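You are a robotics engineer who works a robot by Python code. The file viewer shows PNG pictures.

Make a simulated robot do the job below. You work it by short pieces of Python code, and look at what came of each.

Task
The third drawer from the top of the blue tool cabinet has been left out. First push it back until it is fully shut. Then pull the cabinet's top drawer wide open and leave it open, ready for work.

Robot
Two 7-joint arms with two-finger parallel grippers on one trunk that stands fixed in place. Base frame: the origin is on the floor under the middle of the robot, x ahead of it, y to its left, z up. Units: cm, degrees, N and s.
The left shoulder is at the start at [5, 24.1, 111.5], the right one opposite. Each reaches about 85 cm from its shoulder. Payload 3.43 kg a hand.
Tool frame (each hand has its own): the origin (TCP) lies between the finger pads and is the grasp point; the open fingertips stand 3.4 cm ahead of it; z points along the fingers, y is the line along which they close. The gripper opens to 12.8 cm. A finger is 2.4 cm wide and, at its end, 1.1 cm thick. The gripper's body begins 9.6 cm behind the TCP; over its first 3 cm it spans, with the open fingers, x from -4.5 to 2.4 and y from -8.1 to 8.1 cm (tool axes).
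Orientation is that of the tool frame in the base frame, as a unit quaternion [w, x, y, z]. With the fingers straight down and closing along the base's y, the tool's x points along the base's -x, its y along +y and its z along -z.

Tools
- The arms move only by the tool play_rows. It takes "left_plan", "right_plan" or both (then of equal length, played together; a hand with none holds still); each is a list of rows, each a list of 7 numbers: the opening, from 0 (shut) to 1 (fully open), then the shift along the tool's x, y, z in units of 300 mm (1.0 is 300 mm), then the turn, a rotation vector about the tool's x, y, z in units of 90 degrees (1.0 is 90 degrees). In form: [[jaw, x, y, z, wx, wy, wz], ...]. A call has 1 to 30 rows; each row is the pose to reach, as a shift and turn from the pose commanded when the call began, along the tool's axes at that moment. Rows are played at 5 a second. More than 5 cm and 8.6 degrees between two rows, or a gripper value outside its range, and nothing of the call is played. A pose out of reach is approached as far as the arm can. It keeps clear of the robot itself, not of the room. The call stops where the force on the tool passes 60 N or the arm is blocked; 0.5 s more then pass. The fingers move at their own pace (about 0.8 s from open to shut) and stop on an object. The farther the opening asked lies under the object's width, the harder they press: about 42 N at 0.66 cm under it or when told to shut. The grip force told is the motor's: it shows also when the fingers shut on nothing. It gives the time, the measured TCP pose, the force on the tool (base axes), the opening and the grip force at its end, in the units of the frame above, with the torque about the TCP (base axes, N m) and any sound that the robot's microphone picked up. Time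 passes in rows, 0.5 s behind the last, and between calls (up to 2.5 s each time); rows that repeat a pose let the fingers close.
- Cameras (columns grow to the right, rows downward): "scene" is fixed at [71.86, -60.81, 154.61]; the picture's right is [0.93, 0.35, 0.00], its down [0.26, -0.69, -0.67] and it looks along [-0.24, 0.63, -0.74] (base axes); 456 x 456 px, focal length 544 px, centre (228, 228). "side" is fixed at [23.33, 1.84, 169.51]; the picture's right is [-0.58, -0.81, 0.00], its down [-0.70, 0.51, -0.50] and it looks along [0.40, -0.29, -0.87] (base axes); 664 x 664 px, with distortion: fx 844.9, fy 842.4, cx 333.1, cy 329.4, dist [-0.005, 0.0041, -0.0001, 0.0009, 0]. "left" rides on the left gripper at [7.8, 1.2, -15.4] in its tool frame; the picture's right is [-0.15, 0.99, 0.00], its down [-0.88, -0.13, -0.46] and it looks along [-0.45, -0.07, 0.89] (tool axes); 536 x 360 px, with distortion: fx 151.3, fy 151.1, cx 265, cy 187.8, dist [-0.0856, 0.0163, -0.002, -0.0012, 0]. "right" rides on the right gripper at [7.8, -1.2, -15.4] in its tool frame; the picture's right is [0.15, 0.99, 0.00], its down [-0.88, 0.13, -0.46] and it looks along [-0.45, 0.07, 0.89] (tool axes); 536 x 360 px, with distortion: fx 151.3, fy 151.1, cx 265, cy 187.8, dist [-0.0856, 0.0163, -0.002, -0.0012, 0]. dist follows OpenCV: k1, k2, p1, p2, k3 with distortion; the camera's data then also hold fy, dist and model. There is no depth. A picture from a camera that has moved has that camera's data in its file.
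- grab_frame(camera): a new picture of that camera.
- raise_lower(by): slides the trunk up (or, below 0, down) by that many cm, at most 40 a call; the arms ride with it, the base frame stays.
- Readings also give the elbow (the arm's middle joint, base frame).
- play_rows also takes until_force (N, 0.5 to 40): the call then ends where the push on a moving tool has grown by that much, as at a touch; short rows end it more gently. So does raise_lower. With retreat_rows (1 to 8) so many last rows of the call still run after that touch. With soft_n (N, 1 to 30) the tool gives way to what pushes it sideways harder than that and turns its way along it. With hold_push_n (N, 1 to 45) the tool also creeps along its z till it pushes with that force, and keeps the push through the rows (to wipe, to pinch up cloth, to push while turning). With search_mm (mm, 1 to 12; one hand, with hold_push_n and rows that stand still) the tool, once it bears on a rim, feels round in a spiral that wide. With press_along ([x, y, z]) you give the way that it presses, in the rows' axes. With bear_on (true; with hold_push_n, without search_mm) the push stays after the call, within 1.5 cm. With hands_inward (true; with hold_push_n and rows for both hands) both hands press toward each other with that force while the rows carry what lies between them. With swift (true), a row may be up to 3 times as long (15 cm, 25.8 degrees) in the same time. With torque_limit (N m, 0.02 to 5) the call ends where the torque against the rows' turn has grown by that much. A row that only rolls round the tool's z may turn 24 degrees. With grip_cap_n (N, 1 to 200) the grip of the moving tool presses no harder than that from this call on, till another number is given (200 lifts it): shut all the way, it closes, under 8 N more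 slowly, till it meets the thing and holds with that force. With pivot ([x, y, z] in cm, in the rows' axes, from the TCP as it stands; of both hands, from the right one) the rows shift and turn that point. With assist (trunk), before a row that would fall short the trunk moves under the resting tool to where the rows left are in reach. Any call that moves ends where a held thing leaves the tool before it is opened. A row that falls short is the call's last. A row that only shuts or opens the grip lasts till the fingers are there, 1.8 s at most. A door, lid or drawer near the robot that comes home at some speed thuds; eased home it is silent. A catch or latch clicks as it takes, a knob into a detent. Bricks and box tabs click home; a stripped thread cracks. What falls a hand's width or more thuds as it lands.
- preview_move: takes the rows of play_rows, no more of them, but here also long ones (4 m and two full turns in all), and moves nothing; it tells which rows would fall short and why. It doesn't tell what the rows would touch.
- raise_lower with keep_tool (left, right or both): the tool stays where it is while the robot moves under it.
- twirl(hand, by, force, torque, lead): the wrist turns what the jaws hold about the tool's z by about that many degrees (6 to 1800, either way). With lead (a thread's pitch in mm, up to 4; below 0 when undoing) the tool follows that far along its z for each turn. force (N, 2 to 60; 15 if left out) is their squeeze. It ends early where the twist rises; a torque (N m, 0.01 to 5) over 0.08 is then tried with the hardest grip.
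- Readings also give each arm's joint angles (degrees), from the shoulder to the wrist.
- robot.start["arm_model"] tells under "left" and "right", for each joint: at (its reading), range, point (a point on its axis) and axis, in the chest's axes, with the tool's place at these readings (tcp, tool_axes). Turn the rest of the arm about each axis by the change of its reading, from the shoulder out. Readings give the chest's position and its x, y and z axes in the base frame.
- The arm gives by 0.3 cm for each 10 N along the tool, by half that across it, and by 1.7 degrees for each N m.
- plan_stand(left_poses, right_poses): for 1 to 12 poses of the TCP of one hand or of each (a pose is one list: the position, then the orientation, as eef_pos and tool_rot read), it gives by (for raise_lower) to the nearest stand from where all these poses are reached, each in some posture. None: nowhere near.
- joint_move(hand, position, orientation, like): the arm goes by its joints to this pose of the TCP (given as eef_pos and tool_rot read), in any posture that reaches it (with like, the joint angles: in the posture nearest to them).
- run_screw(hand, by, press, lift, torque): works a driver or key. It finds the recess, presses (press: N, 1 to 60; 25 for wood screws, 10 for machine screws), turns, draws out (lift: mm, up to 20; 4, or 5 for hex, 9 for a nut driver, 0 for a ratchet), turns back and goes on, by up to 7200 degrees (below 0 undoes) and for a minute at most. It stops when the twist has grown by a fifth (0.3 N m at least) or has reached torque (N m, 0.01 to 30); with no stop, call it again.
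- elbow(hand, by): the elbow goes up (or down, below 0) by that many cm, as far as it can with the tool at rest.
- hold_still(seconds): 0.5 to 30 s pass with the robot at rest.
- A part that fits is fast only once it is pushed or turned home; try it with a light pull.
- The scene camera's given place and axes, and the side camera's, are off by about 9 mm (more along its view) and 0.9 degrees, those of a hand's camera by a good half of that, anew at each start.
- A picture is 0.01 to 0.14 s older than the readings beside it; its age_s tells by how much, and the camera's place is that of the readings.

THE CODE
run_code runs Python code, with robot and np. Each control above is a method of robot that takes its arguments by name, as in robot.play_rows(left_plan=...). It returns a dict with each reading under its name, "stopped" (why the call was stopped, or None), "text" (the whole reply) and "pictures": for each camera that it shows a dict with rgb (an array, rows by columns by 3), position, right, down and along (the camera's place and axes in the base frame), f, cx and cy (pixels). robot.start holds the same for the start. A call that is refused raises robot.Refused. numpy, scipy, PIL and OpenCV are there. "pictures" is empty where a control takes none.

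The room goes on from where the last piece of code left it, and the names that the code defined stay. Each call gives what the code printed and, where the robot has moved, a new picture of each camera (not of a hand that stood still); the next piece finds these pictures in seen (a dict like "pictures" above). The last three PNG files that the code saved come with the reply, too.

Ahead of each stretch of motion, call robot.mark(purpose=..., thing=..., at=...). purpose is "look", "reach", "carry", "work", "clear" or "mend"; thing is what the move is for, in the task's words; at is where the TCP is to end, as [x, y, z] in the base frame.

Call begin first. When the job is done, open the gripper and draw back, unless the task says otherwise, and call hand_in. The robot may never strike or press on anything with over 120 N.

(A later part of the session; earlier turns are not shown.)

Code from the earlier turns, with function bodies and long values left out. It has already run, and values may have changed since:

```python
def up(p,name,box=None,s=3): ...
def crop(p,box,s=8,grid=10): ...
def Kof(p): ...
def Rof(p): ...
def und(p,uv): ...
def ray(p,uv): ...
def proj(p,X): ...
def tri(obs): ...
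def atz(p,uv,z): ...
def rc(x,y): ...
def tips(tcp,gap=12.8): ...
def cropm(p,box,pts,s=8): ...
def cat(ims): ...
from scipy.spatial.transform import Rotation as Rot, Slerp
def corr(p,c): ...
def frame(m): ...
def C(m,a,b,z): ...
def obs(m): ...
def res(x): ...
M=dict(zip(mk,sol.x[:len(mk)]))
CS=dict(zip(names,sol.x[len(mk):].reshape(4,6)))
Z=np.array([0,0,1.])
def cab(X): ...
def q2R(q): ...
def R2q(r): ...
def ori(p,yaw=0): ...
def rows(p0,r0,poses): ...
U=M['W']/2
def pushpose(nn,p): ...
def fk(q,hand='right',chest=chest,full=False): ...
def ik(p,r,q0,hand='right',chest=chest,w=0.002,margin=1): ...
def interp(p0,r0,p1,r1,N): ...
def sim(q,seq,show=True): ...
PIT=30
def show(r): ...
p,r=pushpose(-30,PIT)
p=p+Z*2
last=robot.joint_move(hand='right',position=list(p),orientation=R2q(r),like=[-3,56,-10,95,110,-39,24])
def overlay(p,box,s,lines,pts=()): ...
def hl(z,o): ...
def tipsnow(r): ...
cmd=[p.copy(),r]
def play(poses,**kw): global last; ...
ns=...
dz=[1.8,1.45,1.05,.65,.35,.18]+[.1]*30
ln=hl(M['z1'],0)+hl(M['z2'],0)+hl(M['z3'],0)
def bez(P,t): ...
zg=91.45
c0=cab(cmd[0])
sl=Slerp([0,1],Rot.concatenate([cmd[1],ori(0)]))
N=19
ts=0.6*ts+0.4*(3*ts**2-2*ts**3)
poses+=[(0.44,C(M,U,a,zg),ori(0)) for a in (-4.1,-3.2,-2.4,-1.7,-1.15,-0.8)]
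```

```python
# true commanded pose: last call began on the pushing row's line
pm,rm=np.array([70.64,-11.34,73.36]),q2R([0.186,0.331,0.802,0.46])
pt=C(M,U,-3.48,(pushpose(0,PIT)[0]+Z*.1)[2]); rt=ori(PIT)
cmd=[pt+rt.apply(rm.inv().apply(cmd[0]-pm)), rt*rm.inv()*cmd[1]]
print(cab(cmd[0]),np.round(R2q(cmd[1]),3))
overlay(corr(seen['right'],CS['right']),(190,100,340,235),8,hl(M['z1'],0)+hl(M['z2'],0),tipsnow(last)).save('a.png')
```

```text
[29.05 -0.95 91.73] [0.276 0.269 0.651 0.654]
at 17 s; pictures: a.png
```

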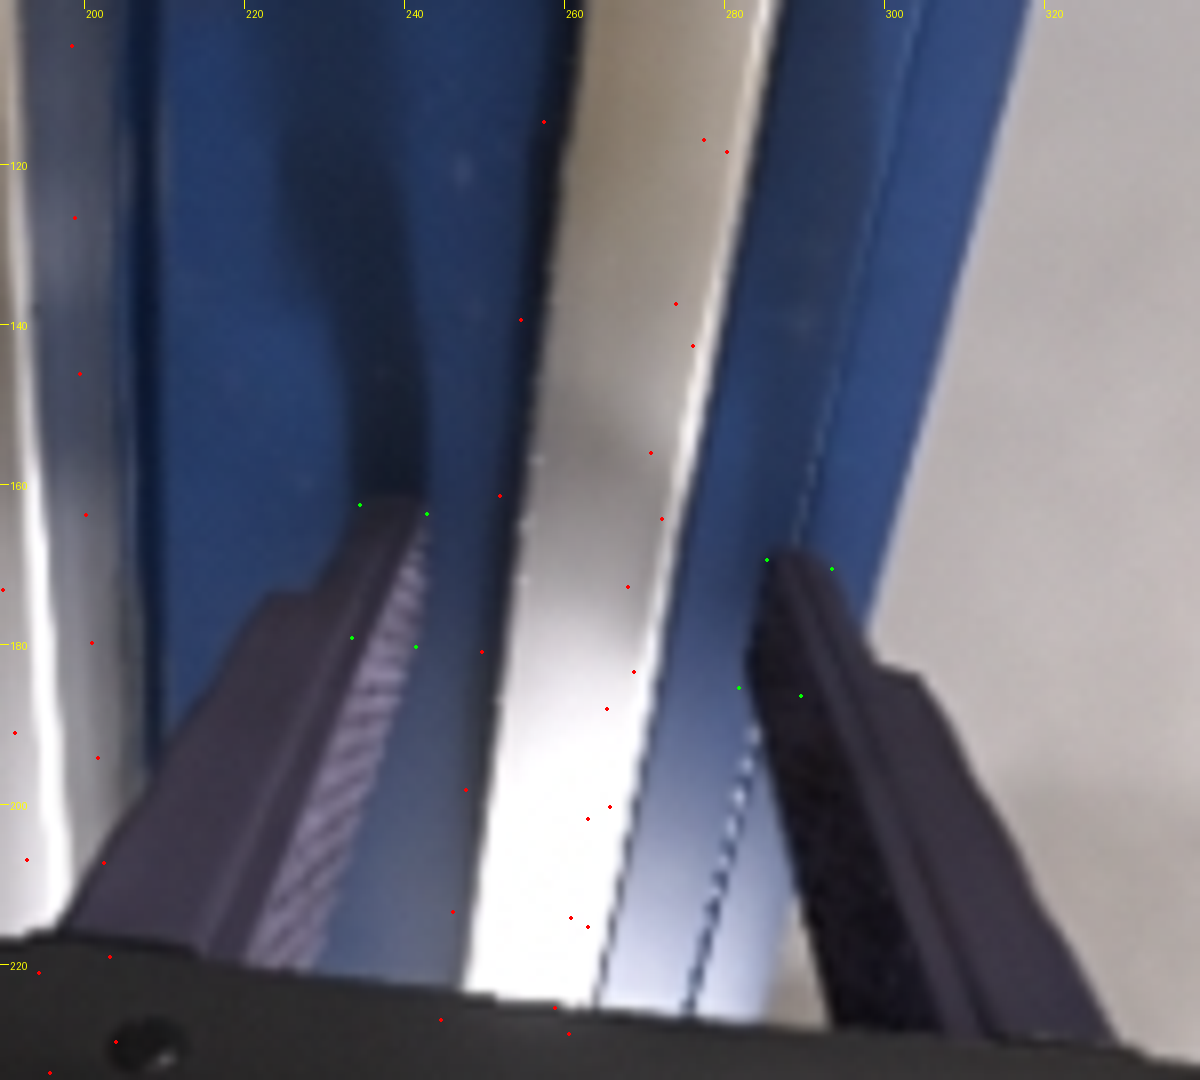

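```python
zg=91.68; Ug=29.1; ng=-0.85
robot.mark(purpose='work',thing='top drawer of the blue tool cabinet',at=list(C(M,Ug,ng-35,zg)))
play([(0,C(M,Ug,ng,zg),ori(0))]*3)
if 1.5<last['right_finger_gap']<2.8 and last['right_gripper_force']>25:
    play([(0,C(M,Ug,ng-d,zg),ori(0)) for d in (0.25,.55,.9,1.3,1.75,2.2,2.7,3.2)],until_force=35)
```

```text
stopped None
time_s 18.7
right_eef_pos [72.42, -9.35, 91.61]
right_tool_rot [0.271, 0.271, 0.653, 0.653]
right_ft_force [0.6, 1.5, -0.9]
right_torque [-0.04, 0.35, -0.23]
right_finger_gap 2.35
right_gripper_force 42.0
right_joint angles [40.0, 11.9, -17.0, 61.4, 99.1, -36.8, 13.5]
right_elbow [25.88, -29.82, 89.57]
chest position [-0.0, -0.08, 111.33]
left_eef_pos [44.0, 2.71, 109.11]
cab [29.01 -0.81 91.61]
["right joints allow a turn about the tool's z of: [190.0, -180.0]", 'trunk travel left (down, up): [-28.5, 11.6]']
stopped None
time_s 20.8
right_eef_pos [70.28, -11.53, 91.61]
right_tool_rot [0.272, 0.271, 0.653, 0.653]
right_ft_force [2.4, 2.8, -1.2]
right_torque [0.14, -0.65, -0.29]
right_finger_gap 2.38
right_gripper_force 41.8
right_joint angles [35.7, 16.7, -17.7, 68.9, 100.1, -36.2, 17.0]
right_elbow [23.81, -32.45, 87.96]
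chest position [0.04, 0.01, 111.42]
left_eef_pos [44.12, 2.76, 109.16]
cab [29.04 -3.87 91.61]
["right joints allow a turn about the tool's z of: [180.0, -190.0]", 'trunk travel left (down, up): [-28.5, 11.6]']
at 21 s; pictures: scene, right, side
```

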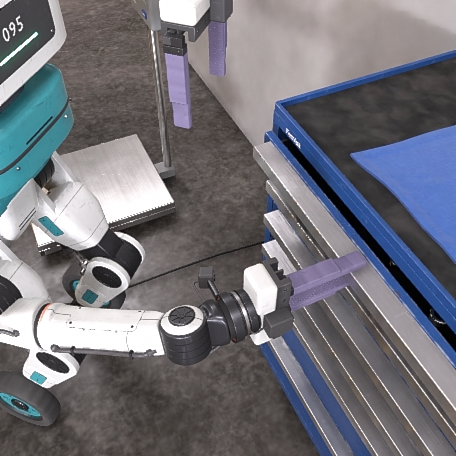

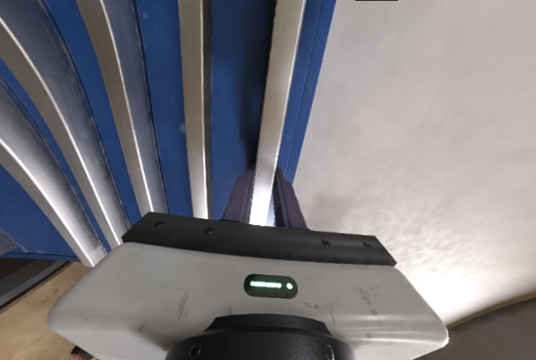

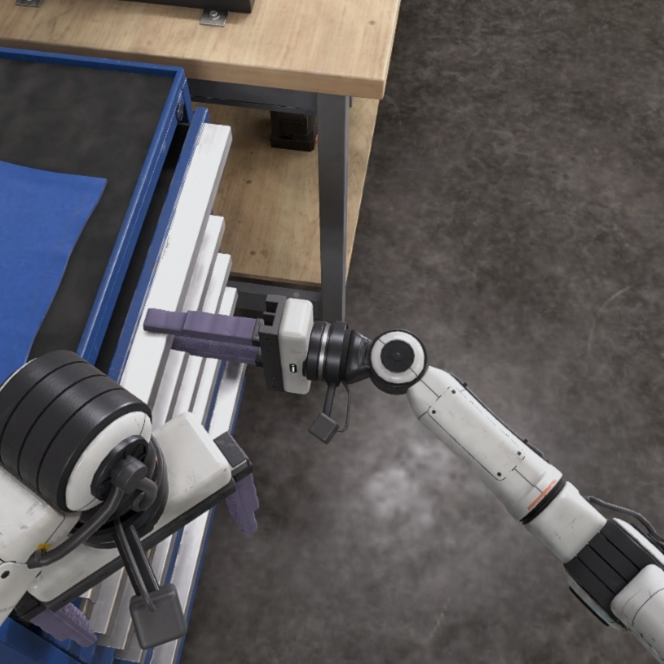

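```python
st=np.r_[.3,.6,.9,1.1,[1.2]*13,1.05,.85,.65,.5]
ds=3.2+np.cumsum(st); print(ds[-1])
play([(0,C(M,Ug,ng-d,zg),ori(0)) for d in ds])
if last['stopped'] is None and np.linalg.norm(last['right_ft_force'])<15:
    d2=ds[-1]+0.5*np.arange(1,31)
    play([(0,C(M,Ug,ng-d,zg),ori(0)) for d in d2],until_force=12)
```

```text
24.749999999999996
stopped None
time_s 25.3
right_eef_pos [55.07, -26.73, 91.5]
right_tool_rot [0.272, 0.271, 0.652, 0.654]
right_ft_force [0.4, 3.1, -4.6]
right_torque [0.3, -0.46, -0.23]
right_finger_gap 2.36
right_gripper_force 41.5
right_joint angles [3.9, 36.4, 4.3, 97.4, 114.5, -45.3, 17.4]
right_elbow [8.68, -42.75, 86.64]
chest position [0.05, -0.02, 111.46]
left_eef_pos [44.13, 2.73, 109.15]
cab [ 29.03 -25.37  91.5 ]
["right joints allow a turn about the tool's z of: [180.0, -190.0]", 'trunk travel left (down, up): [-28.5, 11.6]']
stopped stopped in row 28 (right hand): the force on the tool changed by as much as was asked; the commanded pose now lies on the row's line, as far along as the tool got
time_s 31.5
right_eef_pos [45.96, -35.81, 91.61]
right_tool_rot [0.27, 0.27, 0.652, 0.655]
right_ft_force [2.6, 2.8, -2.0]
right_torque [0.02, 0.04, -0.04]
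right_finger_gap 2.36
right_gripper_force 42.0
right_joint angles [-15.2, 38.8, 26.4, 100.0, 126.3, -59.2, 11.0]
right_elbow [0.44, -44.23, 87.94]
chest position [0.05, -0.01, 111.41]
left_eef_pos [44.13, 2.73, 109.16]
cab [ 29.01 -38.23  91.61]
["right joints allow a turn about the tool's z of: [180.0, -190.0]", 'trunk travel left (down, up): [-28.5, 11.6]', "stopped in row 28 (right hand): the force on the tool changed by as much as was asked; the commanded pose now lies on the row's line, as far along as the tool got"]
at 32 s; pictures: scene, right, side
```

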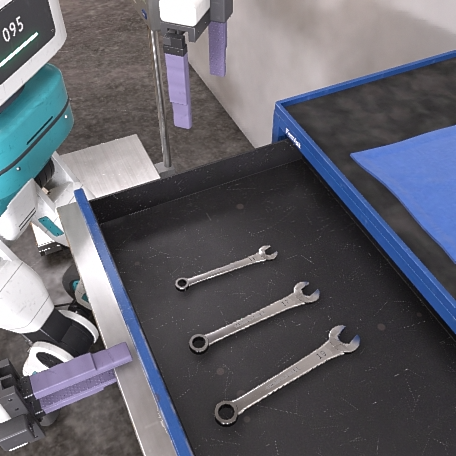

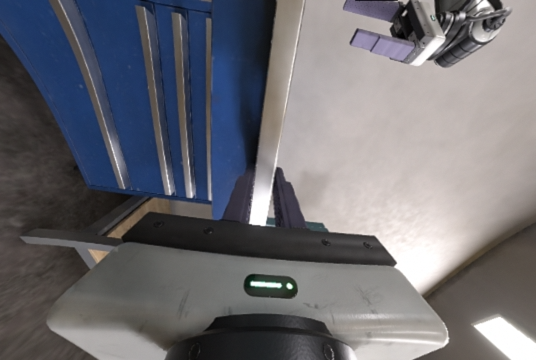

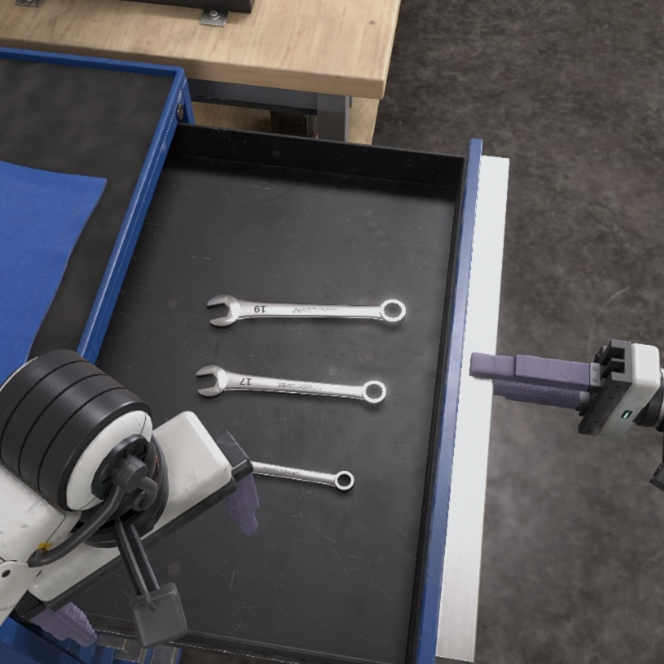

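```python
cmd=[C(M,Ug,-38.23,zg),ori(0)]
poses=[(0.45,cmd[0].copy(),ori(0))]*2+[(0.45,C(M,Ug,-38.23-d,zg),ori(0)) for d in (0.5,1.5,3,4.8,6.6,8.2,9.4,10)]
pv=robot.preview_move(right_plan=rows(*cmd,poses))['text']; print(pv)
if pv.startswith('every row'):
    robot.mark(purpose='clear',thing='top drawer of the blue tool cabinet',at=list(poses[-1][1]))
    play(poses)
```

```text
every row is in reach
stopped None
time_s 35.4
right_eef_pos [38.82, -43.07, 91.7]
right_tool_rot [0.27, 0.27, 0.652, 0.655]
right_ft_force [0.4, -0.1, -0.6]
right_torque [0.0, -0.01, -0.01]
right_finger_gap 5.8
right_gripper_force 0.0
right_joint angles [-24.8, 38.1, 42.0, 95.0, 132.6, -73.5, 7.5]
right_elbow [-3.68, -44.29, 89.28]
chest position [-0.09, -0.04, 111.36]
left_eef_pos [43.92, 2.56, 109.09]
cab [ 29.09 -48.42  91.7 ]
["right joints allow a turn about the tool's z of: [180.0, -190.0]", 'trunk travel left (down, up): [-28.5, 11.6]']
at 35 s; pictures: scene, right, side
```

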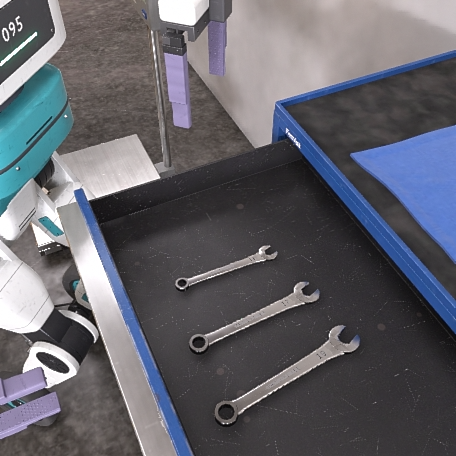

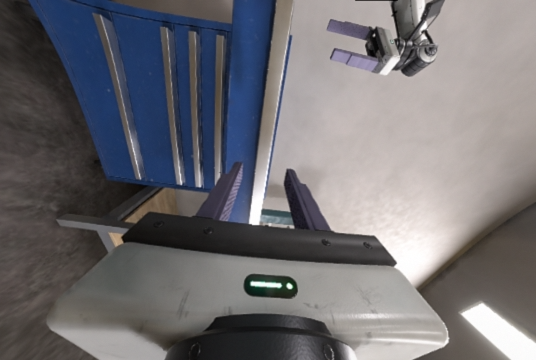

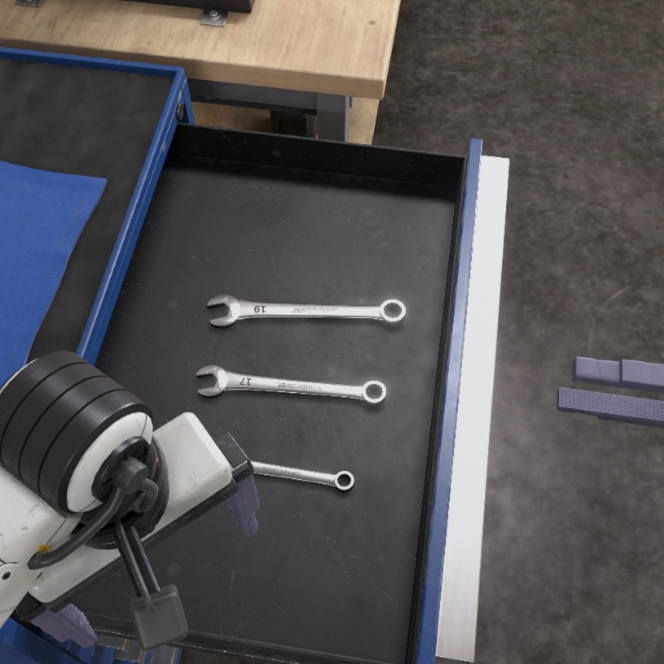

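```python
print(cab(atz(corr(seen['side'],CS['side']),(509,157.5),M['z1'])),cab(atz(corr(seen['scene'],CS['scene']),(57.5,208),M['z1'])))
overlay(corr(seen['right'],CS['right']),(60,0,300,210),5,hl(M['z3']+.3,0)+hl(M['z3']+.3-9.4,0)).save('a.png')
```

```text
[ 58.45 -37.53  92.51] [  0.22 -37.24  92.51]
at 35 s; pictures: a.png
```

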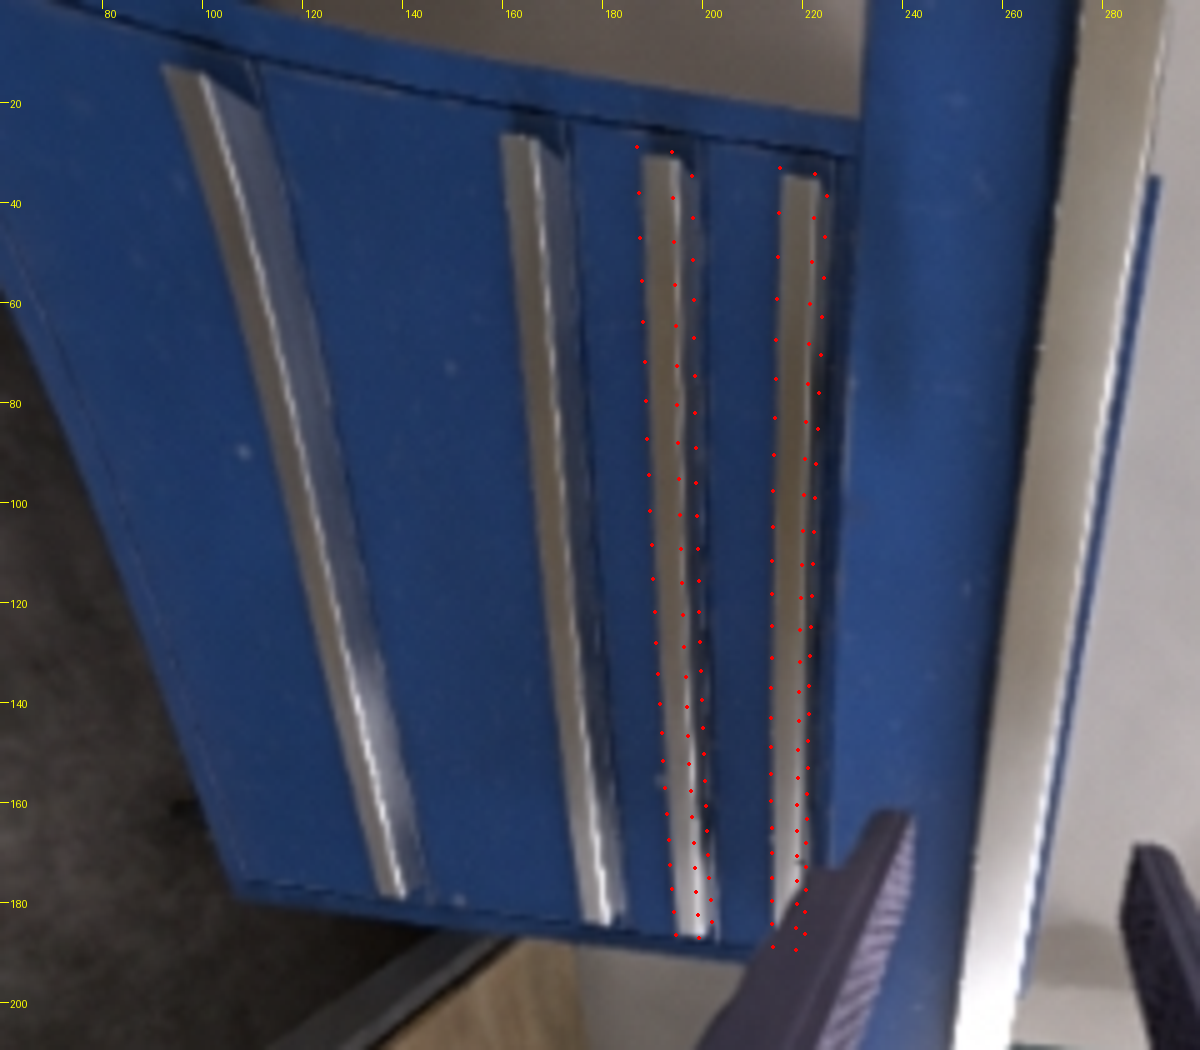

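Request:
hand_in()

```text
Handed in.
```

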